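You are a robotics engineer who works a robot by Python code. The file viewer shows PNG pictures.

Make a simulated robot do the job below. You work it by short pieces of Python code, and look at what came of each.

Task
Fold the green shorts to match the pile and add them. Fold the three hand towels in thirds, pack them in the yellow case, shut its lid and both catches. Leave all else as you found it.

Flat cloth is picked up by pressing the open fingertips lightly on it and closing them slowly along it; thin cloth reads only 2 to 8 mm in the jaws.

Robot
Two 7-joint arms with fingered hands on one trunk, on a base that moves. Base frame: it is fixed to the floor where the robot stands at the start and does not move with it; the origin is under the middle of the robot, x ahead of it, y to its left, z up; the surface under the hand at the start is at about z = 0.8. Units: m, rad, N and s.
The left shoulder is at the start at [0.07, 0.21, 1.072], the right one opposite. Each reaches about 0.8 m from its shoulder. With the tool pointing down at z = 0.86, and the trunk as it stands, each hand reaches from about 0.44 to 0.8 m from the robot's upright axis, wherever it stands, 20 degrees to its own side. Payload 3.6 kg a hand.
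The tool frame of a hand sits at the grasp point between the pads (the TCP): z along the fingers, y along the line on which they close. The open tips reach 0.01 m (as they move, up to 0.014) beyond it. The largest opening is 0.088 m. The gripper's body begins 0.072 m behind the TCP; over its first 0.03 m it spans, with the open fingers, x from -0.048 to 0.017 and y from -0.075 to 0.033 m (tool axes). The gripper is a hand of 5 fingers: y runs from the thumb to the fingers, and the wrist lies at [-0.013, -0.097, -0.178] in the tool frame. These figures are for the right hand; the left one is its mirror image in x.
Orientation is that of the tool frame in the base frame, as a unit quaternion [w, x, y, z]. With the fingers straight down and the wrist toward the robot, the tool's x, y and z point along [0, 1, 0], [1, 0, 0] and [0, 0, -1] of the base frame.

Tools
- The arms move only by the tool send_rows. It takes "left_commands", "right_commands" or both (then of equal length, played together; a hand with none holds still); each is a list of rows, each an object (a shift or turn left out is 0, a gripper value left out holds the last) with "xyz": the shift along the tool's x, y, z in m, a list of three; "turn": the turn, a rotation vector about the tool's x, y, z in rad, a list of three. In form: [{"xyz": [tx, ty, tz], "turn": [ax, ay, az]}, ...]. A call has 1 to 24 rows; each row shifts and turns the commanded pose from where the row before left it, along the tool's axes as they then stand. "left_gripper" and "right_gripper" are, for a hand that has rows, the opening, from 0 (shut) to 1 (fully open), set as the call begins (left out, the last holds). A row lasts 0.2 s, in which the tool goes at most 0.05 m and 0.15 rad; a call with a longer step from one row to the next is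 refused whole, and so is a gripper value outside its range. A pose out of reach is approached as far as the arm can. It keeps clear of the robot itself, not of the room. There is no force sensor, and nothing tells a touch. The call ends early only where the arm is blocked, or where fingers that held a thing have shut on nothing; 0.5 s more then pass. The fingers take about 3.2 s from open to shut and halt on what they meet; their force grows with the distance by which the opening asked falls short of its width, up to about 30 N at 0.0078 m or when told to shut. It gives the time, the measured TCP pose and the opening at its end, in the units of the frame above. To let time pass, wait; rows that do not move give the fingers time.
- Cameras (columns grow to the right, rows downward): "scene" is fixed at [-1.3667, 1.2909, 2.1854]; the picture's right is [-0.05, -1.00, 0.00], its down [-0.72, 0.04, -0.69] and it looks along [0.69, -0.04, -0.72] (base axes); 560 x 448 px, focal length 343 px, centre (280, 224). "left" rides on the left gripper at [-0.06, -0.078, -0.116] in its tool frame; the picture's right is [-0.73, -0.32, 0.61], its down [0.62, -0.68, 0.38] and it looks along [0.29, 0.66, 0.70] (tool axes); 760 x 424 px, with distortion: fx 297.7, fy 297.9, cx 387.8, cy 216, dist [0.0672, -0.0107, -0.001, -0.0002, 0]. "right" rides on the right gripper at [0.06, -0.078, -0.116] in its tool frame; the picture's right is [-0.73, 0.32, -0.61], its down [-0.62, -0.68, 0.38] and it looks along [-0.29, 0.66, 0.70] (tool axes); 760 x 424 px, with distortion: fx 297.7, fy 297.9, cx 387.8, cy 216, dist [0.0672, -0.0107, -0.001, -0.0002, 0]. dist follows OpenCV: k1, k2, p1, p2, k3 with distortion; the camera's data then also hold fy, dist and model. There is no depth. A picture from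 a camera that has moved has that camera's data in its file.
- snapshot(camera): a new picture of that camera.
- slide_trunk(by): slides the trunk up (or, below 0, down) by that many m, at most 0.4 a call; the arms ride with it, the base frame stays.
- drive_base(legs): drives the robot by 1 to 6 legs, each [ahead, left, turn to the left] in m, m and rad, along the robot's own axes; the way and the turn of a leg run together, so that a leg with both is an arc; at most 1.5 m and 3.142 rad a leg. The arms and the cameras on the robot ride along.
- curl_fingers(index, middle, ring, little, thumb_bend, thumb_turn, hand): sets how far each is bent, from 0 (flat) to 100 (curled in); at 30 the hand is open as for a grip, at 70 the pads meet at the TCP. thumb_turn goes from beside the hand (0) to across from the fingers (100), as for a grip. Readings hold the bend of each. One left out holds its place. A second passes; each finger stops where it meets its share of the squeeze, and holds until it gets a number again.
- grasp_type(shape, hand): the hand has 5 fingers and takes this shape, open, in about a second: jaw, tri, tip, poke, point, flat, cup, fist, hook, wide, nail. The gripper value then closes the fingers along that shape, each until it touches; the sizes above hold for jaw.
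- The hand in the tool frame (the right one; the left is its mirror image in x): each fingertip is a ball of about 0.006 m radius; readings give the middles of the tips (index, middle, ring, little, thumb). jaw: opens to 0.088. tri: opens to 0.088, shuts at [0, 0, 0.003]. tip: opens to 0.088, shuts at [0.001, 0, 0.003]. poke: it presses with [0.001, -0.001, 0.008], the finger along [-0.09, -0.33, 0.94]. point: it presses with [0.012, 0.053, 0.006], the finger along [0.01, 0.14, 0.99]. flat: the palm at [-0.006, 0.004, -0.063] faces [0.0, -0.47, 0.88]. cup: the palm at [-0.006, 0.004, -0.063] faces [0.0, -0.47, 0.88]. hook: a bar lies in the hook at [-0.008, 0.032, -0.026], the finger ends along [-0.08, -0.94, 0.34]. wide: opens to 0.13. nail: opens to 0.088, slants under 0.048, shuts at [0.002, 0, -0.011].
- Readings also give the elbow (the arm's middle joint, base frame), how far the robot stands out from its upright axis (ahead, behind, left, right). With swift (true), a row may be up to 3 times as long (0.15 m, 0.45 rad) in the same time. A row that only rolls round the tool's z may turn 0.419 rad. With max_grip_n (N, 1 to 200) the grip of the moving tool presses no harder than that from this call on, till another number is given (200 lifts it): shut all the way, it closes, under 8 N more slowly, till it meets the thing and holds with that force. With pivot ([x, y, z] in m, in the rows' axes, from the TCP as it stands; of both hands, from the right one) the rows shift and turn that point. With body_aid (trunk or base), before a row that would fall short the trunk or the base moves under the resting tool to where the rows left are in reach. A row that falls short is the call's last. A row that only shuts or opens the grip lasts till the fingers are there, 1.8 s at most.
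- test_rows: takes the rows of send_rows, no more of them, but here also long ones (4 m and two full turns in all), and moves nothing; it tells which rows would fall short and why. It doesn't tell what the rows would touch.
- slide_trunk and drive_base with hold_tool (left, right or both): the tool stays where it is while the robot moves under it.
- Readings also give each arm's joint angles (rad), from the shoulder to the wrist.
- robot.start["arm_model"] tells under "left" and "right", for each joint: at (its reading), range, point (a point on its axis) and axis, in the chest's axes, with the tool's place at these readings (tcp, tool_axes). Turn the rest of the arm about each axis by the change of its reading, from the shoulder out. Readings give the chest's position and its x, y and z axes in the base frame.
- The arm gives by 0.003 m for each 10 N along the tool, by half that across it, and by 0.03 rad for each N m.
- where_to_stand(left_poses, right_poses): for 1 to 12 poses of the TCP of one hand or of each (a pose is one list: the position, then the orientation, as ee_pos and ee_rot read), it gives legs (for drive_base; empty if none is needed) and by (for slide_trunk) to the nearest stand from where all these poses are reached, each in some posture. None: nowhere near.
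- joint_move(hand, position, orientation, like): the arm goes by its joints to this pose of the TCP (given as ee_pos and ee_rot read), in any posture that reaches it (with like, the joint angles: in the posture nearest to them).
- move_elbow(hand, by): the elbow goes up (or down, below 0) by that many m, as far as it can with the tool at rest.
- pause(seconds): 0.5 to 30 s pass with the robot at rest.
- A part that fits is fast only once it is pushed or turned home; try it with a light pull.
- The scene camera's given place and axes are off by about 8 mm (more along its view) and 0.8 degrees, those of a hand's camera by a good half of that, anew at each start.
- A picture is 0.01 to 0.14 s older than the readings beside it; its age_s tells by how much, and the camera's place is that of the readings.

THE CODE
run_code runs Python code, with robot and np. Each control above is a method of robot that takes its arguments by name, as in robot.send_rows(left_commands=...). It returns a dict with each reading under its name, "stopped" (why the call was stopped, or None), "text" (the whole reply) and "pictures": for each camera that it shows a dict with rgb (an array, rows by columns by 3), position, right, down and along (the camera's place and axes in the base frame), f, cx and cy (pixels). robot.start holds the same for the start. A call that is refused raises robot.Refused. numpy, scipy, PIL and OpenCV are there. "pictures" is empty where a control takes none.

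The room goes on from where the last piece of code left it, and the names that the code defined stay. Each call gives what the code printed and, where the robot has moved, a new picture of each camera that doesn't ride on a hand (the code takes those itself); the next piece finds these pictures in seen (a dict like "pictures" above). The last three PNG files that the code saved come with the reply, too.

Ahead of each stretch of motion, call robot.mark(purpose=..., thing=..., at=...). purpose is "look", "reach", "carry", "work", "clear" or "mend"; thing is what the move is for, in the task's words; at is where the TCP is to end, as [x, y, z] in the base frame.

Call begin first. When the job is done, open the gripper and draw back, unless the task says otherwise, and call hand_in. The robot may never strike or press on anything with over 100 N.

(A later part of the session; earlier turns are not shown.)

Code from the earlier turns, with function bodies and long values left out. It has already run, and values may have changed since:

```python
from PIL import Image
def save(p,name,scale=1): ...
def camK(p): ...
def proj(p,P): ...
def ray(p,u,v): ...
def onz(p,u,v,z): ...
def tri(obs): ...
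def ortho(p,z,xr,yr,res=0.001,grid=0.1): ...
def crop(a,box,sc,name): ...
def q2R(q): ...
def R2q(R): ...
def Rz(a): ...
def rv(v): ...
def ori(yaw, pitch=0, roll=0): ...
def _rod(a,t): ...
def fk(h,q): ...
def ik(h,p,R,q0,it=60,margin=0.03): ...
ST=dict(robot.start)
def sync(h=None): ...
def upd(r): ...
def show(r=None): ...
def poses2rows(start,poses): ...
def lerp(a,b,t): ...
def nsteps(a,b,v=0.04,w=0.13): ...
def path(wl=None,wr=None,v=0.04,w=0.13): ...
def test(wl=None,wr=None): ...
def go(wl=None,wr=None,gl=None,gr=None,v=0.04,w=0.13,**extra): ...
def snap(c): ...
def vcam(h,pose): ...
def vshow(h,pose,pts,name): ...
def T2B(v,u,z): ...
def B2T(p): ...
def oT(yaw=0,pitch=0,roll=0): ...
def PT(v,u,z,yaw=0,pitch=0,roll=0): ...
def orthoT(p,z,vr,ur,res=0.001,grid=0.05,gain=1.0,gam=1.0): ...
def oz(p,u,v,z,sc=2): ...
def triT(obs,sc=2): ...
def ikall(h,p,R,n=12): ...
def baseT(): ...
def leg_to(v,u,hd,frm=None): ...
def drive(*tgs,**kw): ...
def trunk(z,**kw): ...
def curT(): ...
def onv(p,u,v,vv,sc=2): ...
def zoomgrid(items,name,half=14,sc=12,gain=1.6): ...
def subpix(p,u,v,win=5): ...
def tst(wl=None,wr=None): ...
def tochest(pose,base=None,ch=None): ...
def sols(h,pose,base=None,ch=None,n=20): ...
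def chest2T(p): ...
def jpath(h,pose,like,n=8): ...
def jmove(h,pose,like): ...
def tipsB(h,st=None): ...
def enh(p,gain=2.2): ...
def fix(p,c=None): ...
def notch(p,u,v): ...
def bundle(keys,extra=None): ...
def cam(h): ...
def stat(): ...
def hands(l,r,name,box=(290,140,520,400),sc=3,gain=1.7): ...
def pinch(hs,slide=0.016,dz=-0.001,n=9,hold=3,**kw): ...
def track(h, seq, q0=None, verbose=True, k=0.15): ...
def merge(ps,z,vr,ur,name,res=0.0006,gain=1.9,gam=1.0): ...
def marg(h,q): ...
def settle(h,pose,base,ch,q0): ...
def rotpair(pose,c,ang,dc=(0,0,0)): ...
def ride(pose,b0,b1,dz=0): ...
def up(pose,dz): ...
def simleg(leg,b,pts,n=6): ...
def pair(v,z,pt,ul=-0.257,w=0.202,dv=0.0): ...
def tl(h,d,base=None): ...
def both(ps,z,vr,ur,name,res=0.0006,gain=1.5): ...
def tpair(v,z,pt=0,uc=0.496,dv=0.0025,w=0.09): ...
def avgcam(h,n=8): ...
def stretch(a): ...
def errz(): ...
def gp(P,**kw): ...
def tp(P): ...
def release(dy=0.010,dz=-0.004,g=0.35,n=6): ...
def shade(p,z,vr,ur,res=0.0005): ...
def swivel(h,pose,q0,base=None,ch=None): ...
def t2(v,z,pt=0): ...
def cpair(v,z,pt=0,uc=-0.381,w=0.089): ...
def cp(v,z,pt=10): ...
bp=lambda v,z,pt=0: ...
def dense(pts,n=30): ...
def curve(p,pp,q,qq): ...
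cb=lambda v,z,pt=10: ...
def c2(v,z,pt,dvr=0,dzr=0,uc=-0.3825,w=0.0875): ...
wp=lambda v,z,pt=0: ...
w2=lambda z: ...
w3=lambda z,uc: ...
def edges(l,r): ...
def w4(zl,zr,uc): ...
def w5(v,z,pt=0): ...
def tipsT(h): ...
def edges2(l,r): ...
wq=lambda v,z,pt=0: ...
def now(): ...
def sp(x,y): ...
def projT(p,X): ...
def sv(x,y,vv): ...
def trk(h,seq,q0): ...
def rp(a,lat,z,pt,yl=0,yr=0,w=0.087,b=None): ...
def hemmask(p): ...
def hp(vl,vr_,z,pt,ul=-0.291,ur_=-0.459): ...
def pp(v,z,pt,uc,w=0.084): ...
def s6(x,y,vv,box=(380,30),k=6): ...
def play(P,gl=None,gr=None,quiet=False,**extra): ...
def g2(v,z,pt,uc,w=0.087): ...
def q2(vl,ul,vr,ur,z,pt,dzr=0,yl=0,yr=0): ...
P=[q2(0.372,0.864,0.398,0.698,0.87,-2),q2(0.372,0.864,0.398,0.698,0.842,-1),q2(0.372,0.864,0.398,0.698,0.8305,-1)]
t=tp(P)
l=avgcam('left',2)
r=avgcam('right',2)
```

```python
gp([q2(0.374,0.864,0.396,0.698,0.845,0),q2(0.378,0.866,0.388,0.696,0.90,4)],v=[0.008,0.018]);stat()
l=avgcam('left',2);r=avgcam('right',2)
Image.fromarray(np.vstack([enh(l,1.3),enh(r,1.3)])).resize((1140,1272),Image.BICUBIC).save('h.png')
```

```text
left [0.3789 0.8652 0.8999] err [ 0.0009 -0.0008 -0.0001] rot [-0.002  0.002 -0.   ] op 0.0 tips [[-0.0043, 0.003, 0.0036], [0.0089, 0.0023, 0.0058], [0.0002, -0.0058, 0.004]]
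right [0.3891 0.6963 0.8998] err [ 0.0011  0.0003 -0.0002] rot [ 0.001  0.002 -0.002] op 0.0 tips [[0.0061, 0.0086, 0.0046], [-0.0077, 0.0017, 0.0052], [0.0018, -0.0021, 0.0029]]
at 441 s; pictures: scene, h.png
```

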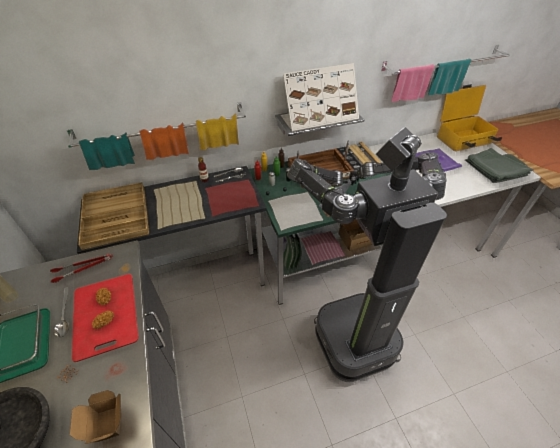

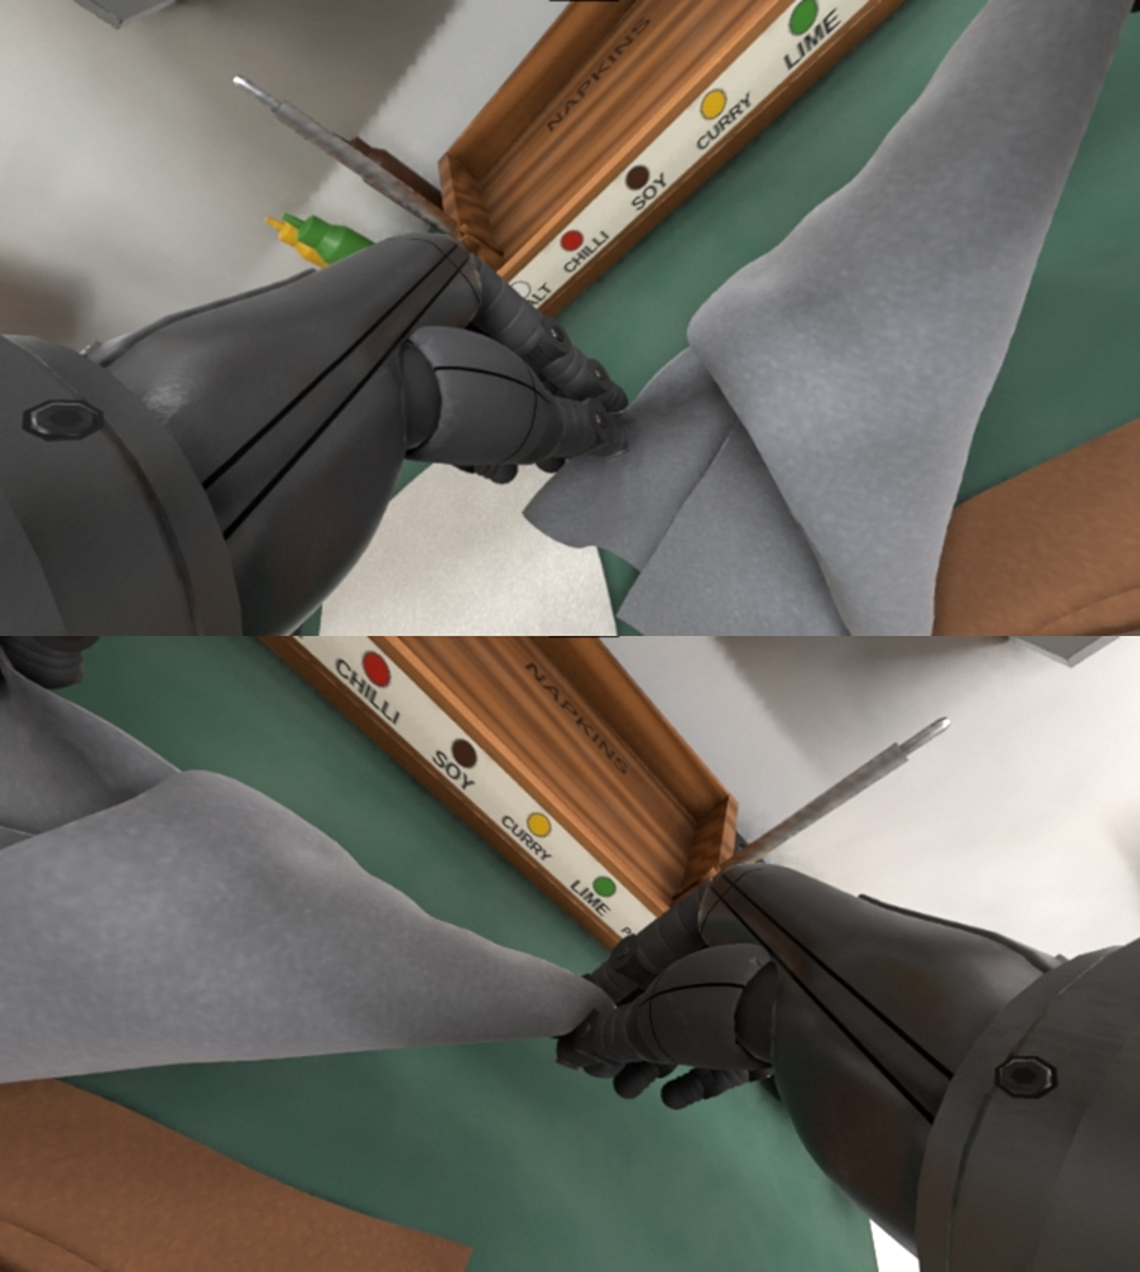

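```python
P=[q2(0.37,0.868,0.373,0.696,0.98,10),q2(0.36,0.868,0.36,0.695,1.105,22)]
t=tp(P);print(t[:300])
if t.startswith('every row'):
    robot.mark(purpose='mend',thing='grey napkin (to lay it flat in its place)',at=[float(x) for x in T2B(0.36,0.78,1.105)])
    gp(P,v=[0.02,0.025]);stat()
    l=avgcam('left',2);r=avgcam('right',2)
    Image.fromarray(np.vstack([enh(l,1.3),enh(r,1.3)])).resize((1140,1272),Image.BICUBIC).save('h.png')
    ss=[snap('scene') for i in range(4)];a=np.mean([x['rgb'].astype(float) for x in ss],0).astype(np.uint8);crop(a,(260,90,440,250),6,'s.png')
```

```text
every row is in reach
left [0.3603 0.8676 1.1046] err [ 0.0003 -0.0004 -0.0004] rot [ 0.005 -0.001  0.003] op 0.0 tips [[-0.0043, 0.003, 0.0036], [0.0089, 0.0023, 0.0058], [0.0002, -0.0058, 0.004]]
right [0.3605 0.6949 1.1047] err [ 0.0005 -0.0001 -0.0003] rot [ 0.001 -0.002 -0.001] op 0.0 tips [[0.0072, 0.0066, 0.0054], [-0.0077, 0.0017, 0.0052], [0.0018, -0.0021, 0.0029]]
at 446 s; pictures: scene, h.png, s.png
```

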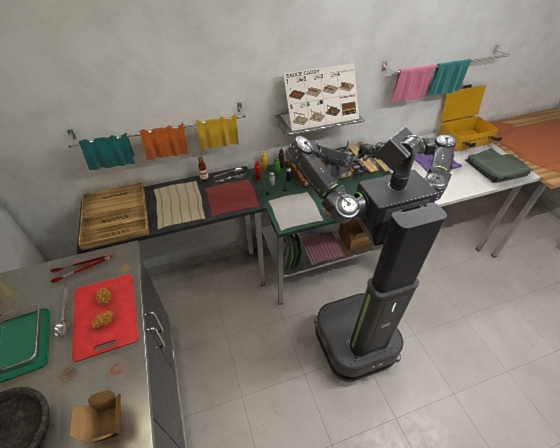

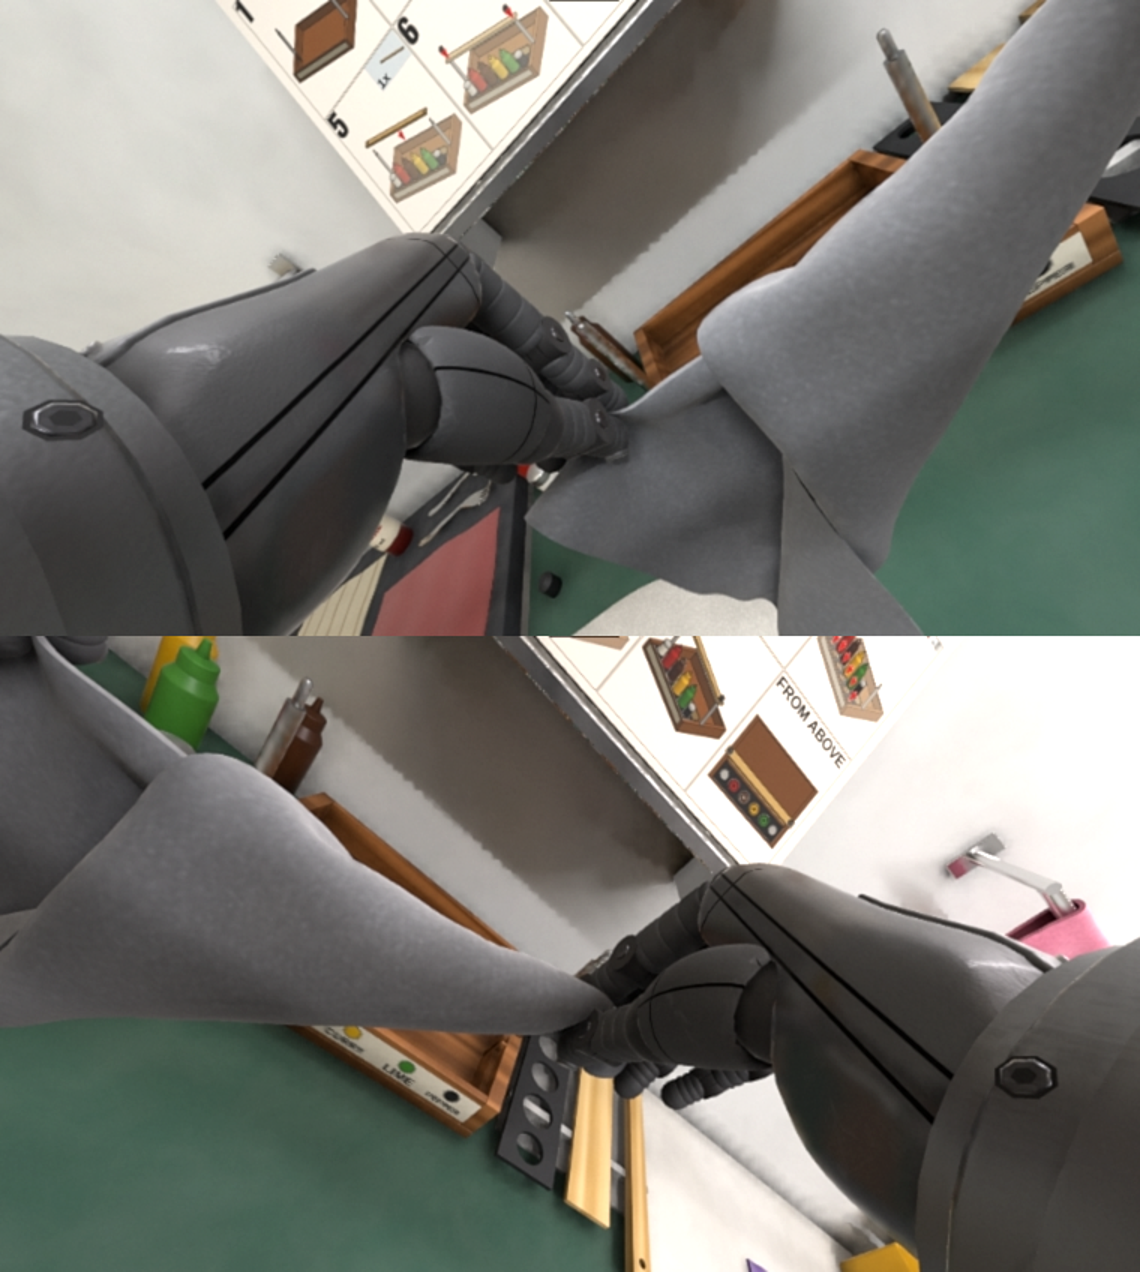

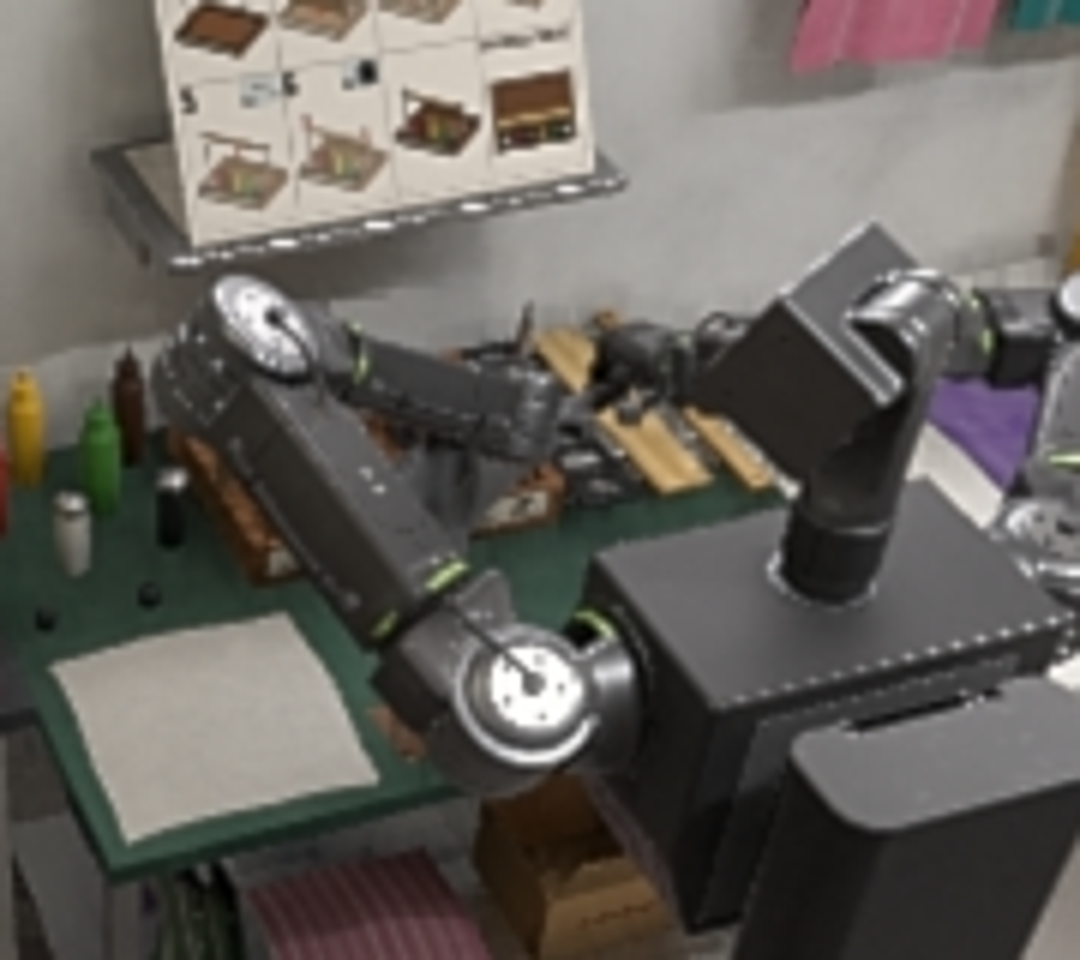

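```python
l=avgcam('left',6);r=avgcam('right',6)
def st(a,lo=30,hi=170): return np.clip((a.astype(float)-lo)*255/(hi-lo),0,255).astype(np.uint8)
crop(st(l['rgb'],20,150),(330,0,760,424),3,'a.png');crop(st(r['rgb'],20,150),(0,0,430,330),3,'b.png')
```

```text
at 446 s; pictures: a.png, b.png
```

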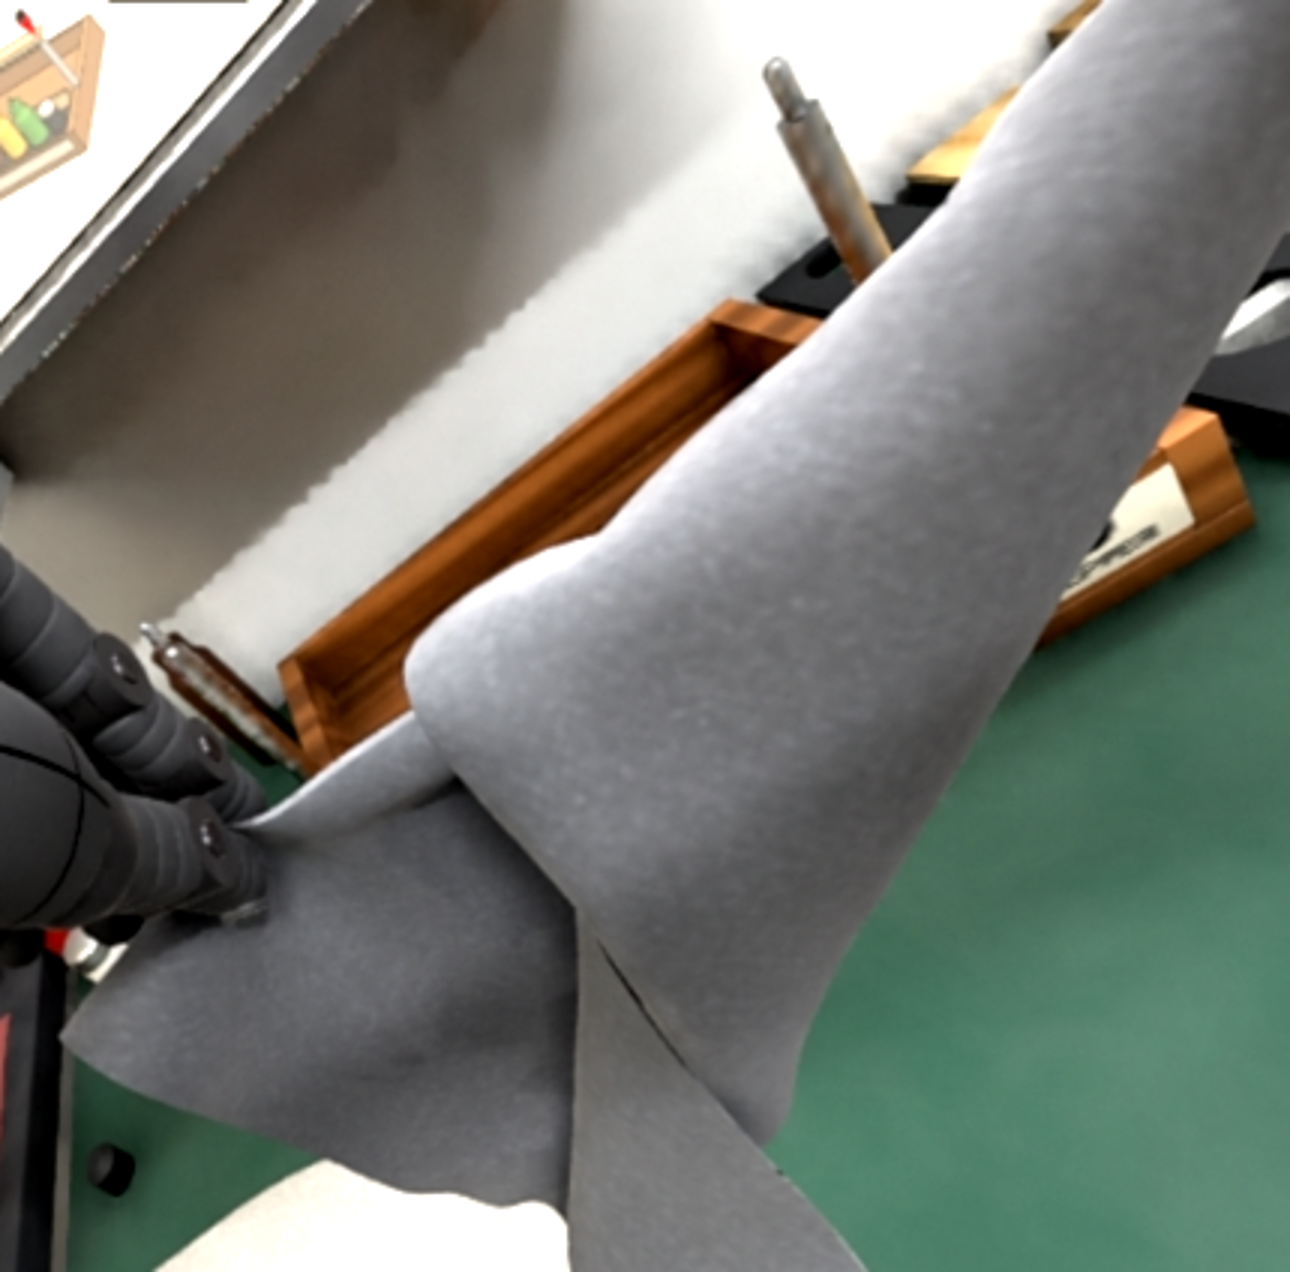

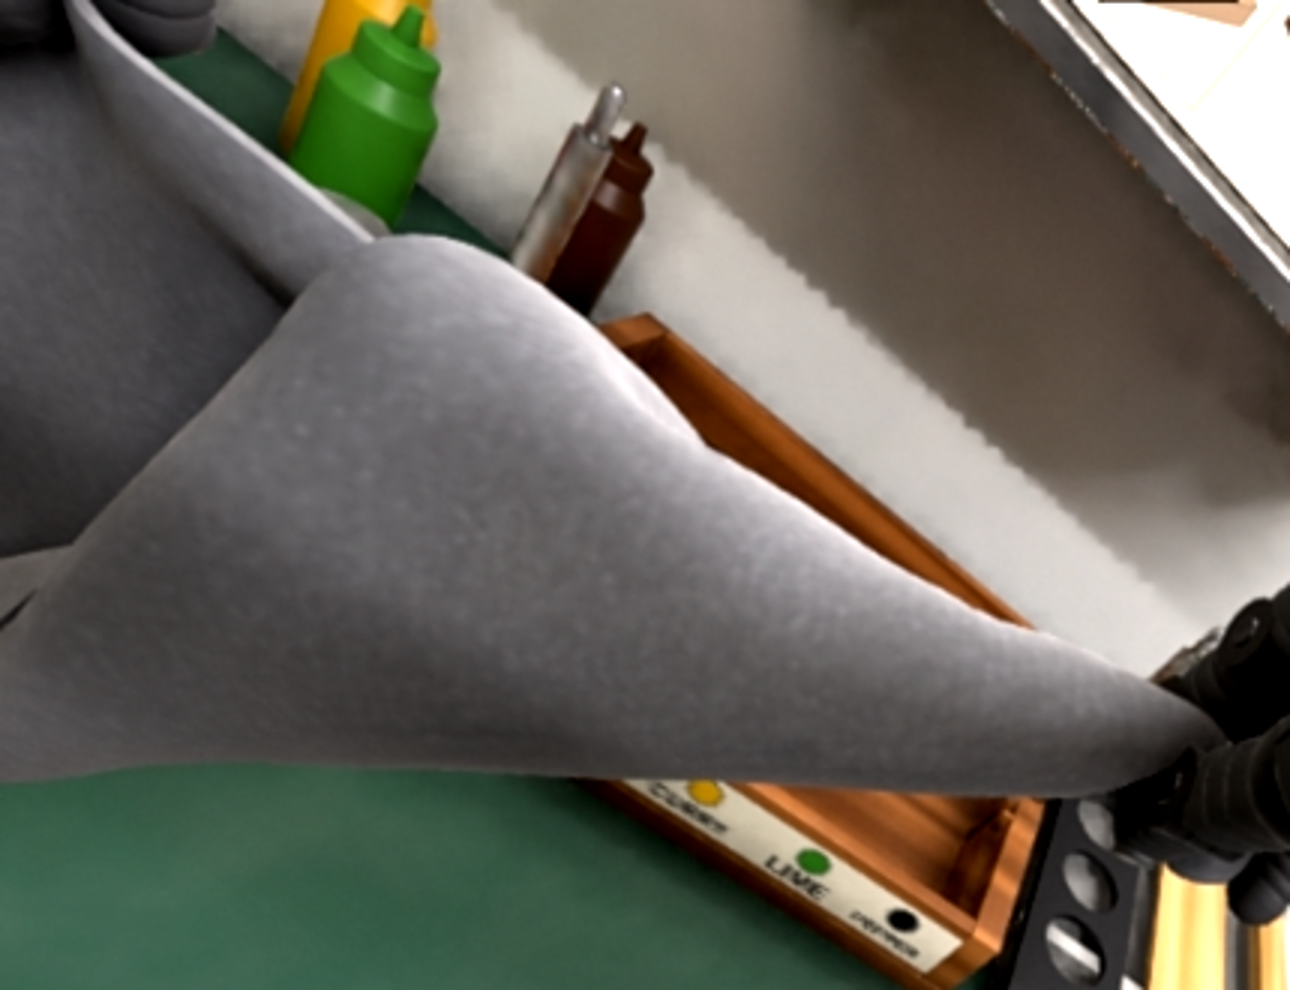

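```python
P=[(PT(0.385,0.845,1.10,0,50),PT(0.38,0.69,1.165,0,55)),(PT(0.42,0.815,1.085,0,70),PT(0.40,0.695,1.205,0,90))]
t=tp(P);print(t[:500])
if t.startswith('every row'):
    robot.mark(purpose='mend',thing='grey napkin (free its draped flap)',at=[float(x) for x in T2B(0.41,0.755,1.15)])
    gp(P,v=[0.03,0.03],w=0.14);stat()
    l=avgcam('left',2);r=avgcam('right',2)
    Image.fromarray(np.vstack([enh(l,1.3),enh(r,1.3)])).resize((1140,1272),Image.BICUBIC).save('h.png')
    ss=[snap('scene') for i in range(4)];a=np.mean([x['rgb'].astype(float) for x in ss],0).astype(np.uint8);crop(a,(260,90,440,250),6,'s.png')
```

```text
left hand would fall short: row 1, 2 (row 1: joint 3, 6 at its end (1 is at the shoulder); short by 0.004 m and 0.07 rad; another posture of the arm reaches the last pose; with body_aid the robot looks for a place from which the rows are in reach)
at 446 s; pictures: scene
```

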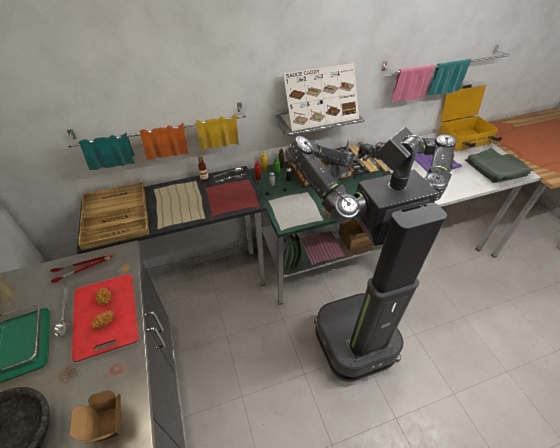

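```python
print(np.round(ST['left_joints'] if 'left_joints' in ST else 0,2),[k for k in ST if 'joint' in k])
C=[[(PT(0.40,0.855,1.10,0,30),PT(0.41,0.695,1.16,0,55)),(PT(0.43,0.83,1.09,0,35),PT(0.43,0.705,1.205,0,90))],
   [(PT(0.42,0.855,1.10,0,35),PT(0.42,0.695,1.16,0,55)),(PT(0.45,0.83,1.09,0,50),PT(0.44,0.705,1.205,0,90))],
   [(PT(0.42,0.865,1.10,0,35),PT(0.42,0.705,1.16,0,55)),(PT(0.45,0.86,1.09,0,55),PT(0.44,0.735,1.205,0,90))]]
for P in C: print(tp(P)[:300],'\n')
```

```text
0 ['left_joint angles', 'right_joint angles', "right joints allow a turn about the tool's z of", "left joints allow a turn about the tool's z of"]
every row is in reach 

every row is in reach 

left hand would fall short: row 2 (row 2: joint 3, 6 at its end (1 is at the shoulder); short by 0.004 m and 0.052 rad; another posture of the arm reaches the last pose; with body_aid the robot looks for a place from which the rows are in reach)
at 446 s; pictures: scene
```

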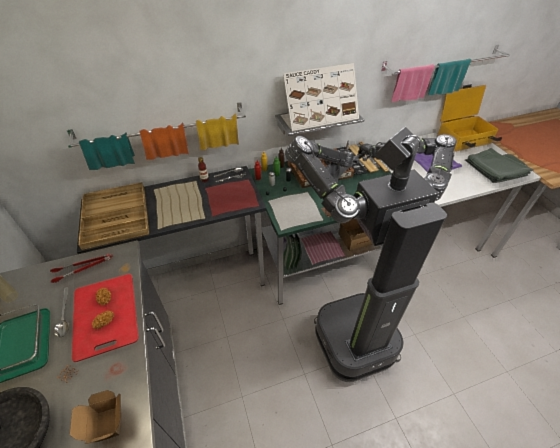

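```python
P=[(PT(0.40,0.866,1.105,0,30),PT(0.41,0.694,1.12,0,55)),(PT(0.43,0.864,1.105,0,36),PT(0.435,0.695,1.145,0,100))]
t=tp(P);print(t[:500])
if t.startswith('every row'):
    robot.mark(purpose='mend',thing='grey napkin (free its draped flap)',at=[float(x) for x in T2B(0.43,0.78,1.125)])
    gp(P,v=[0.03,0.03],w=0.145);stat()
    l=avgcam('left',2);r=avgcam('right',2)
    Image.fromarray(np.vstack([enh(l,1.3),enh(r,1.3)])).resize((1140,1272),Image.BICUBIC).save('h.png')
    ss=[snap('scene') for i in range(4)];a=np.mean([x['rgb'].astype(float) for x in ss],0).astype(np.uint8);crop(a,(260,90,440,250),6,'s.png')
```

```text
every row is in reach
left [0.4297 0.8636 1.1047] err [-0.0003 -0.0004 -0.0003] rot [0.002 0.003 0.002] op 0.0 tips [[-0.0043, 0.003, 0.0036], [0.0089, 0.0023, 0.0058], [0.0002, -0.0058, 0.004]]
right [0.4363 0.6956 1.1445] err [ 0.0013  0.0006 -0.0005] rot [0.001 0.004 0.004] op 0.0 tips [[0.0072, 0.0066, 0.0054], [-0.0077, 0.0017, 0.0052], [0.0018, -0.0021, 0.0029]]
at 450 s; pictures: scene, h.png, s.png
```

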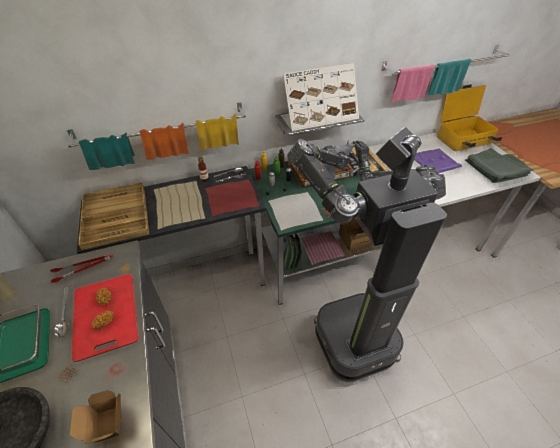

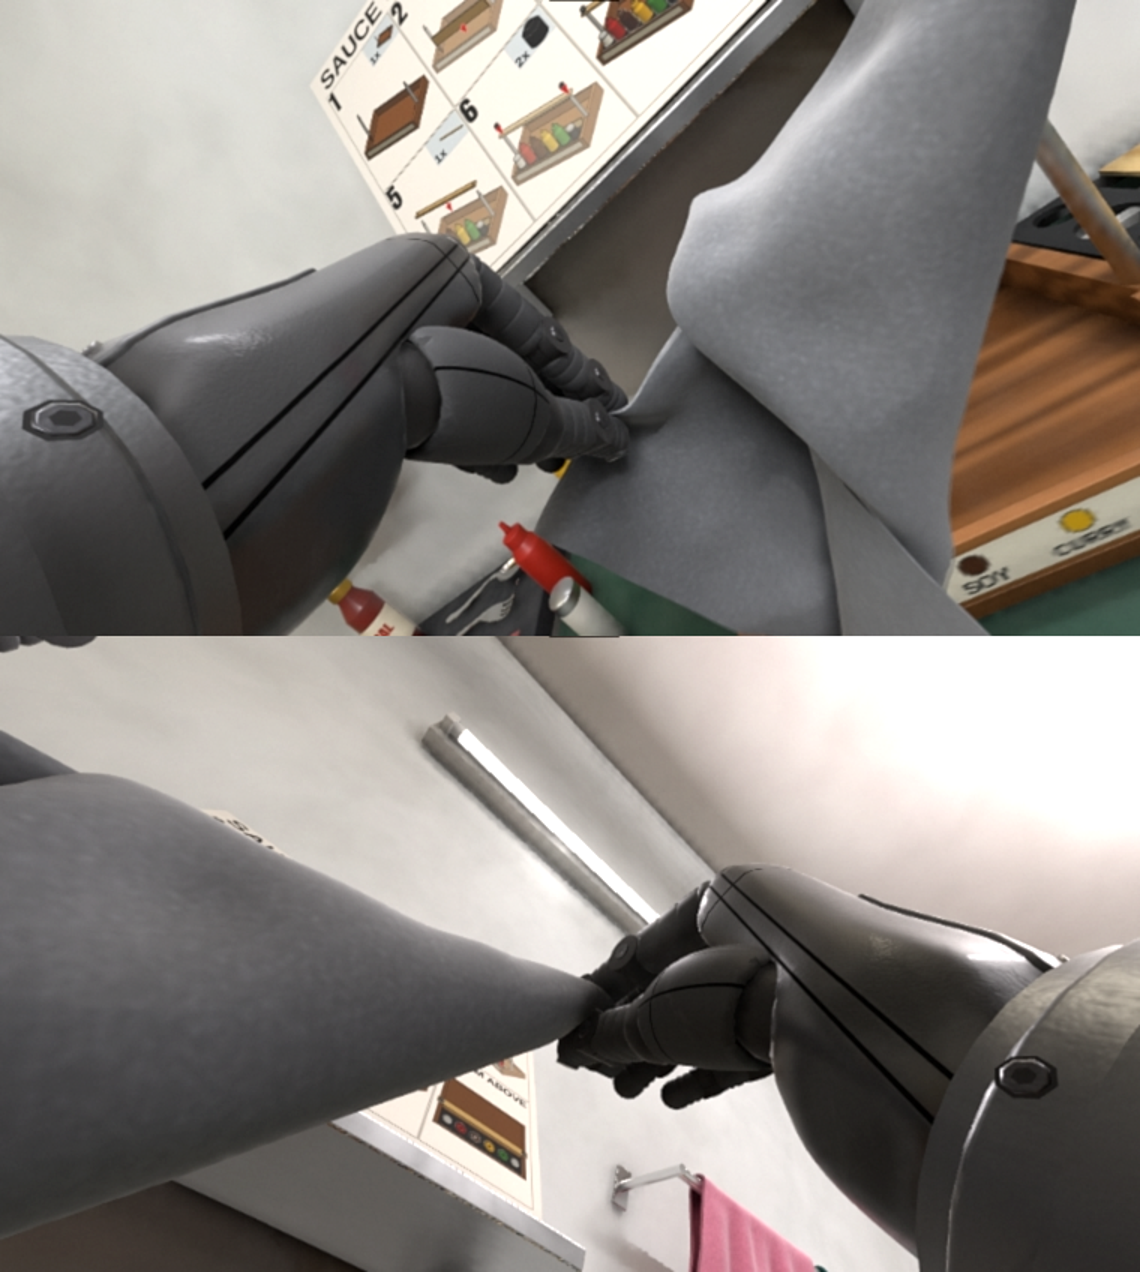

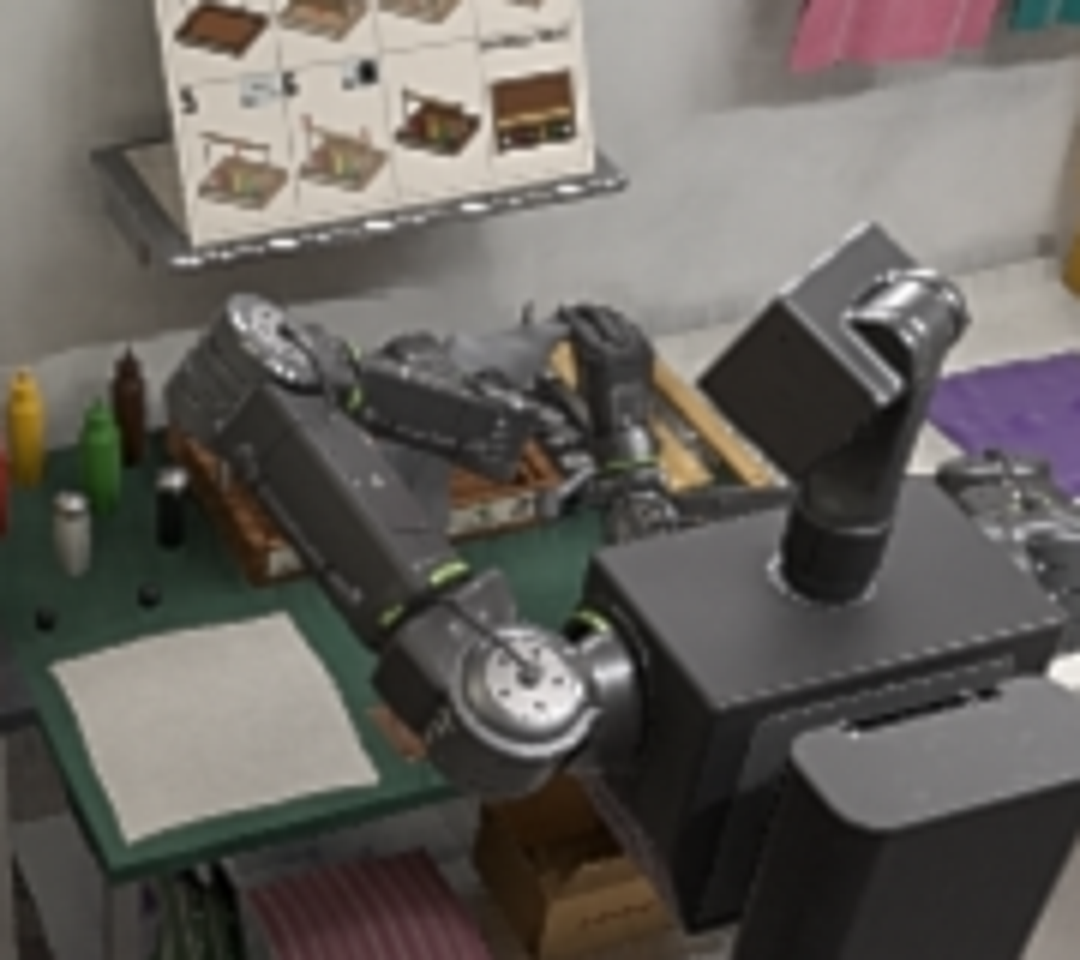

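```python
def sh(dv,dz): return PT(0.43+dv,0.866,1.105+dz,0,32),PT(0.435+dv,0.694,1.145+dz,0,100)
P=[sh(-0.02,0.025),sh(-0.07,0.085),sh(0.02,0.0),sh(0.035,-0.005),sh(0.035,-0.005)]
t=tp(P);print(t[:500])
if t.startswith('every row'):
    robot.mark(purpose='mend',thing='grey napkin (shake it open)',at=[float(x) for x in T2B(0.465,0.78,1.12)])
    play({'left':[p[0] for p in P],'right':[p[1] for p in P]},quiet=True,swift=True);stat()
    l=avgcam('left',2);r=avgcam('right',2)
    Image.fromarray(np.vstack([enh(l,1.3),enh(r,1.3)])).resize((1140,1272),Image.BICUBIC).save('h.png')
```

```text
every row is in reach
left [0.4664 0.8657 1.0988] err [ 0.0014 -0.0003 -0.0012] rot [0.003 0.002 0.003] op 0.0 tips [[-0.0043, 0.003, 0.0036], [0.0089, 0.0023, 0.0058], [0.0002, -0.0058, 0.004]]
right [0.4722 0.6951 1.1387] err [ 0.0022  0.0011 -0.0013] rot [ 0.003  0.001 -0.001] op 0.0 tips [[0.0072, 0.0066, 0.0054], [-0.0077, 0.0017, 0.0052], [0.0018, -0.0021, 0.0029]]
at 454 s; pictures: scene, h.png
```

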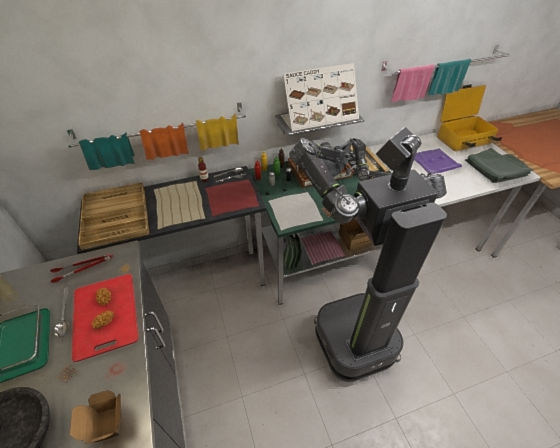

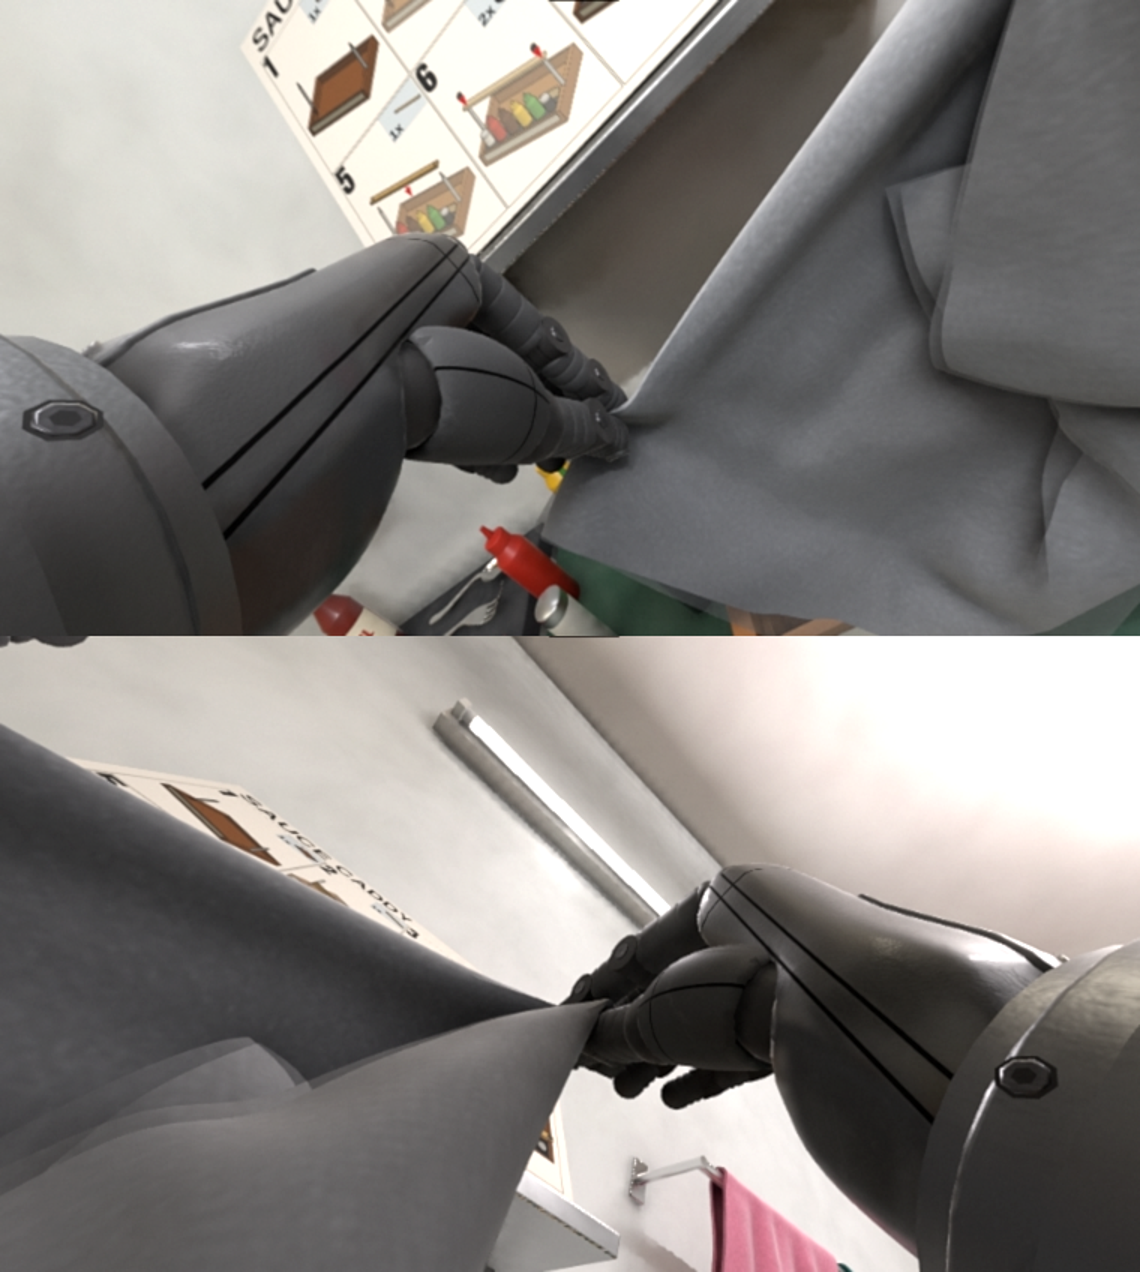

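```python
l=avgcam('left',2);r=avgcam('right',2)
Image.fromarray(np.vstack([enh(l,1.6),enh(r,1.6)])).resize((1140,1272),Image.BICUBIC).save('h.png')
ss=[snap('scene') for i in range(4)];a=np.mean([x['rgb'].astype(float) for x in ss],0).astype(np.uint8);crop(a,(260,90,440,250),6,'s.png')
```

```text
at 455 s; pictures: h.png, s.png
```

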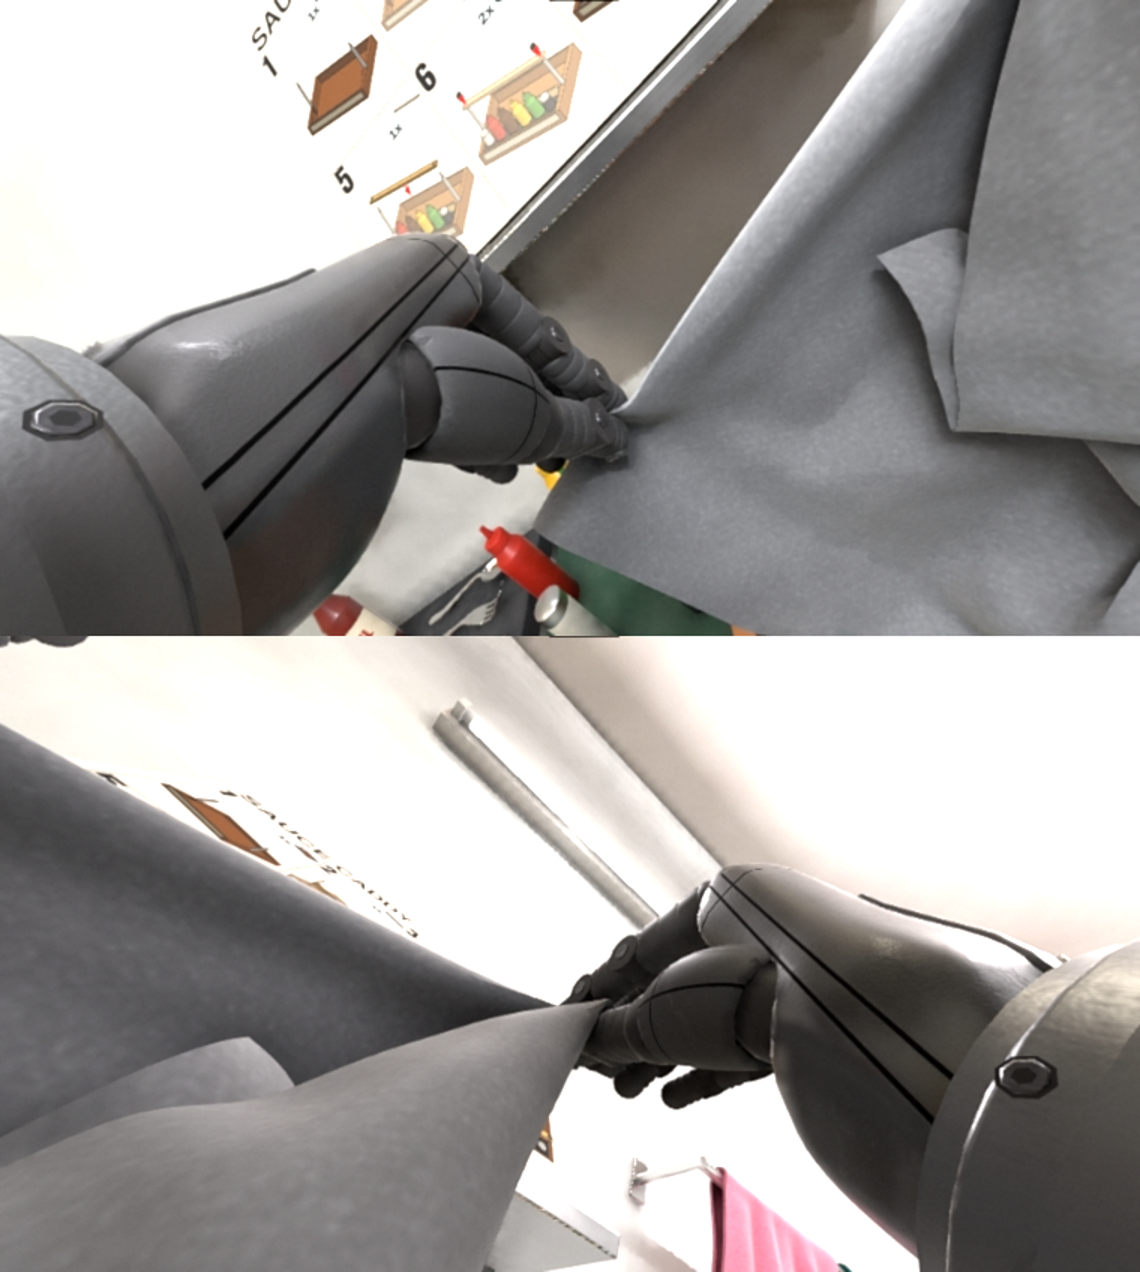

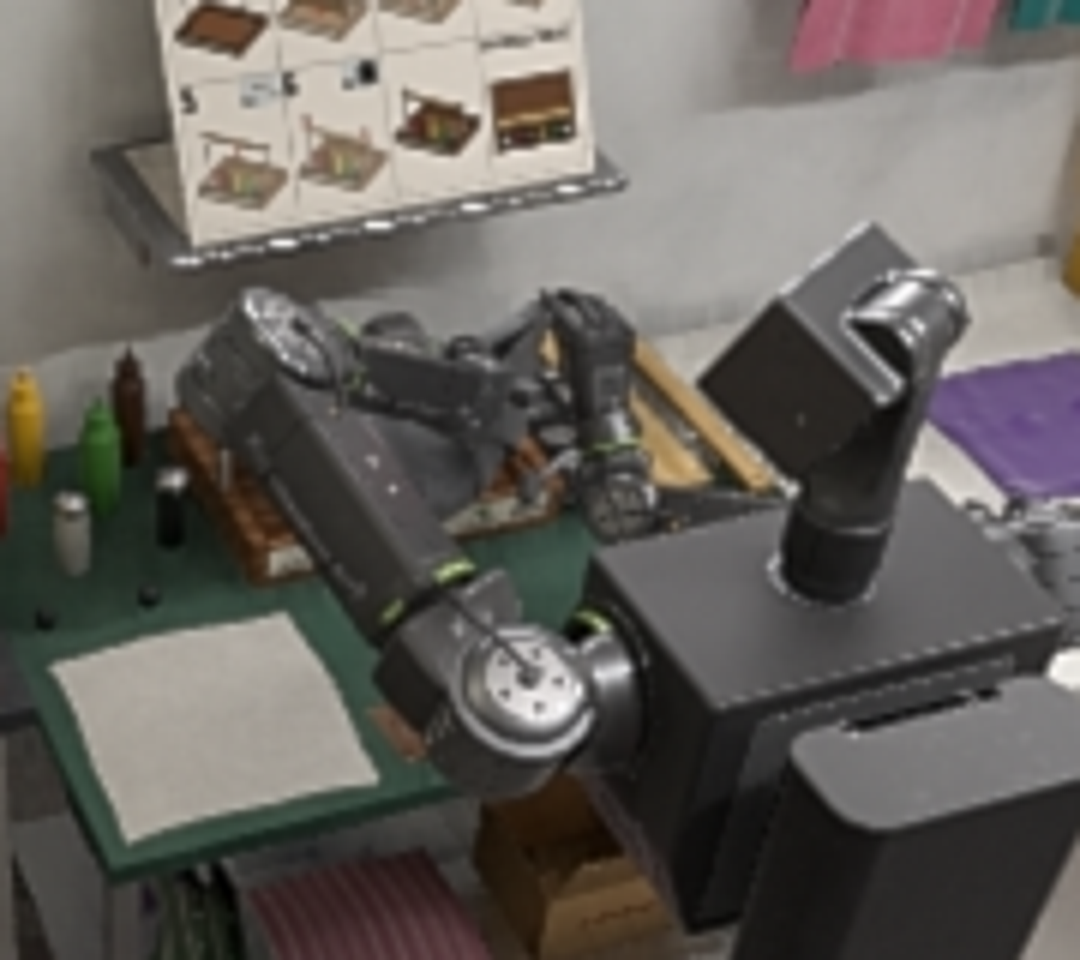

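```python
P=[(PT(0.45,0.866,1.115,0,28),PT(0.45,0.692,1.13,0,62)),(PT(0.43,0.866,1.125,0,24),PT(0.43,0.690,1.125,0,24))]
t=tp(P);print(t[:500])
if t.startswith('every row'):
    robot.mark(purpose='mend',thing='grey napkin (let it hang open)',at=[float(x) for x in T2B(0.43,0.78,1.125)])
    gp(P,v=[0.03,0.03],w=0.145);stat()
    l=avgcam('left',2);r=avgcam('right',2)
    Image.fromarray(np.vstack([enh(l,1.6),enh(r,1.6)])).resize((1140,1272),Image.BICUBIC).save('h.png')
    ss=[snap('scene') for i in range(4)];a=np.mean([x['rgb'].astype(float) for x in ss],0).astype(np.uint8);crop(a,(260,90,440,250),6,'s.png')
```

```text
every row is in reach
left [0.4301 0.8657 1.1247] err [ 0.0001 -0.0003 -0.0003] rot [ 0.     0.002 -0.002] op 0.0 tips [[-0.0043, 0.003, 0.0036], [0.0089, 0.0023, 0.0058], [0.0002, -0.0058, 0.004]]
right [0.4306 0.6903 1.1248] err [ 0.0006  0.0003 -0.0002] rot [ 0.001 -0.001  0.002] op 0.0 tips [[0.007, 0.0089, 0.005], [-0.0077, 0.0017, 0.0052], [-0.0001, -0.0011, 0.0024]]
at 458 s; pictures: scene, h.png, s.png
```

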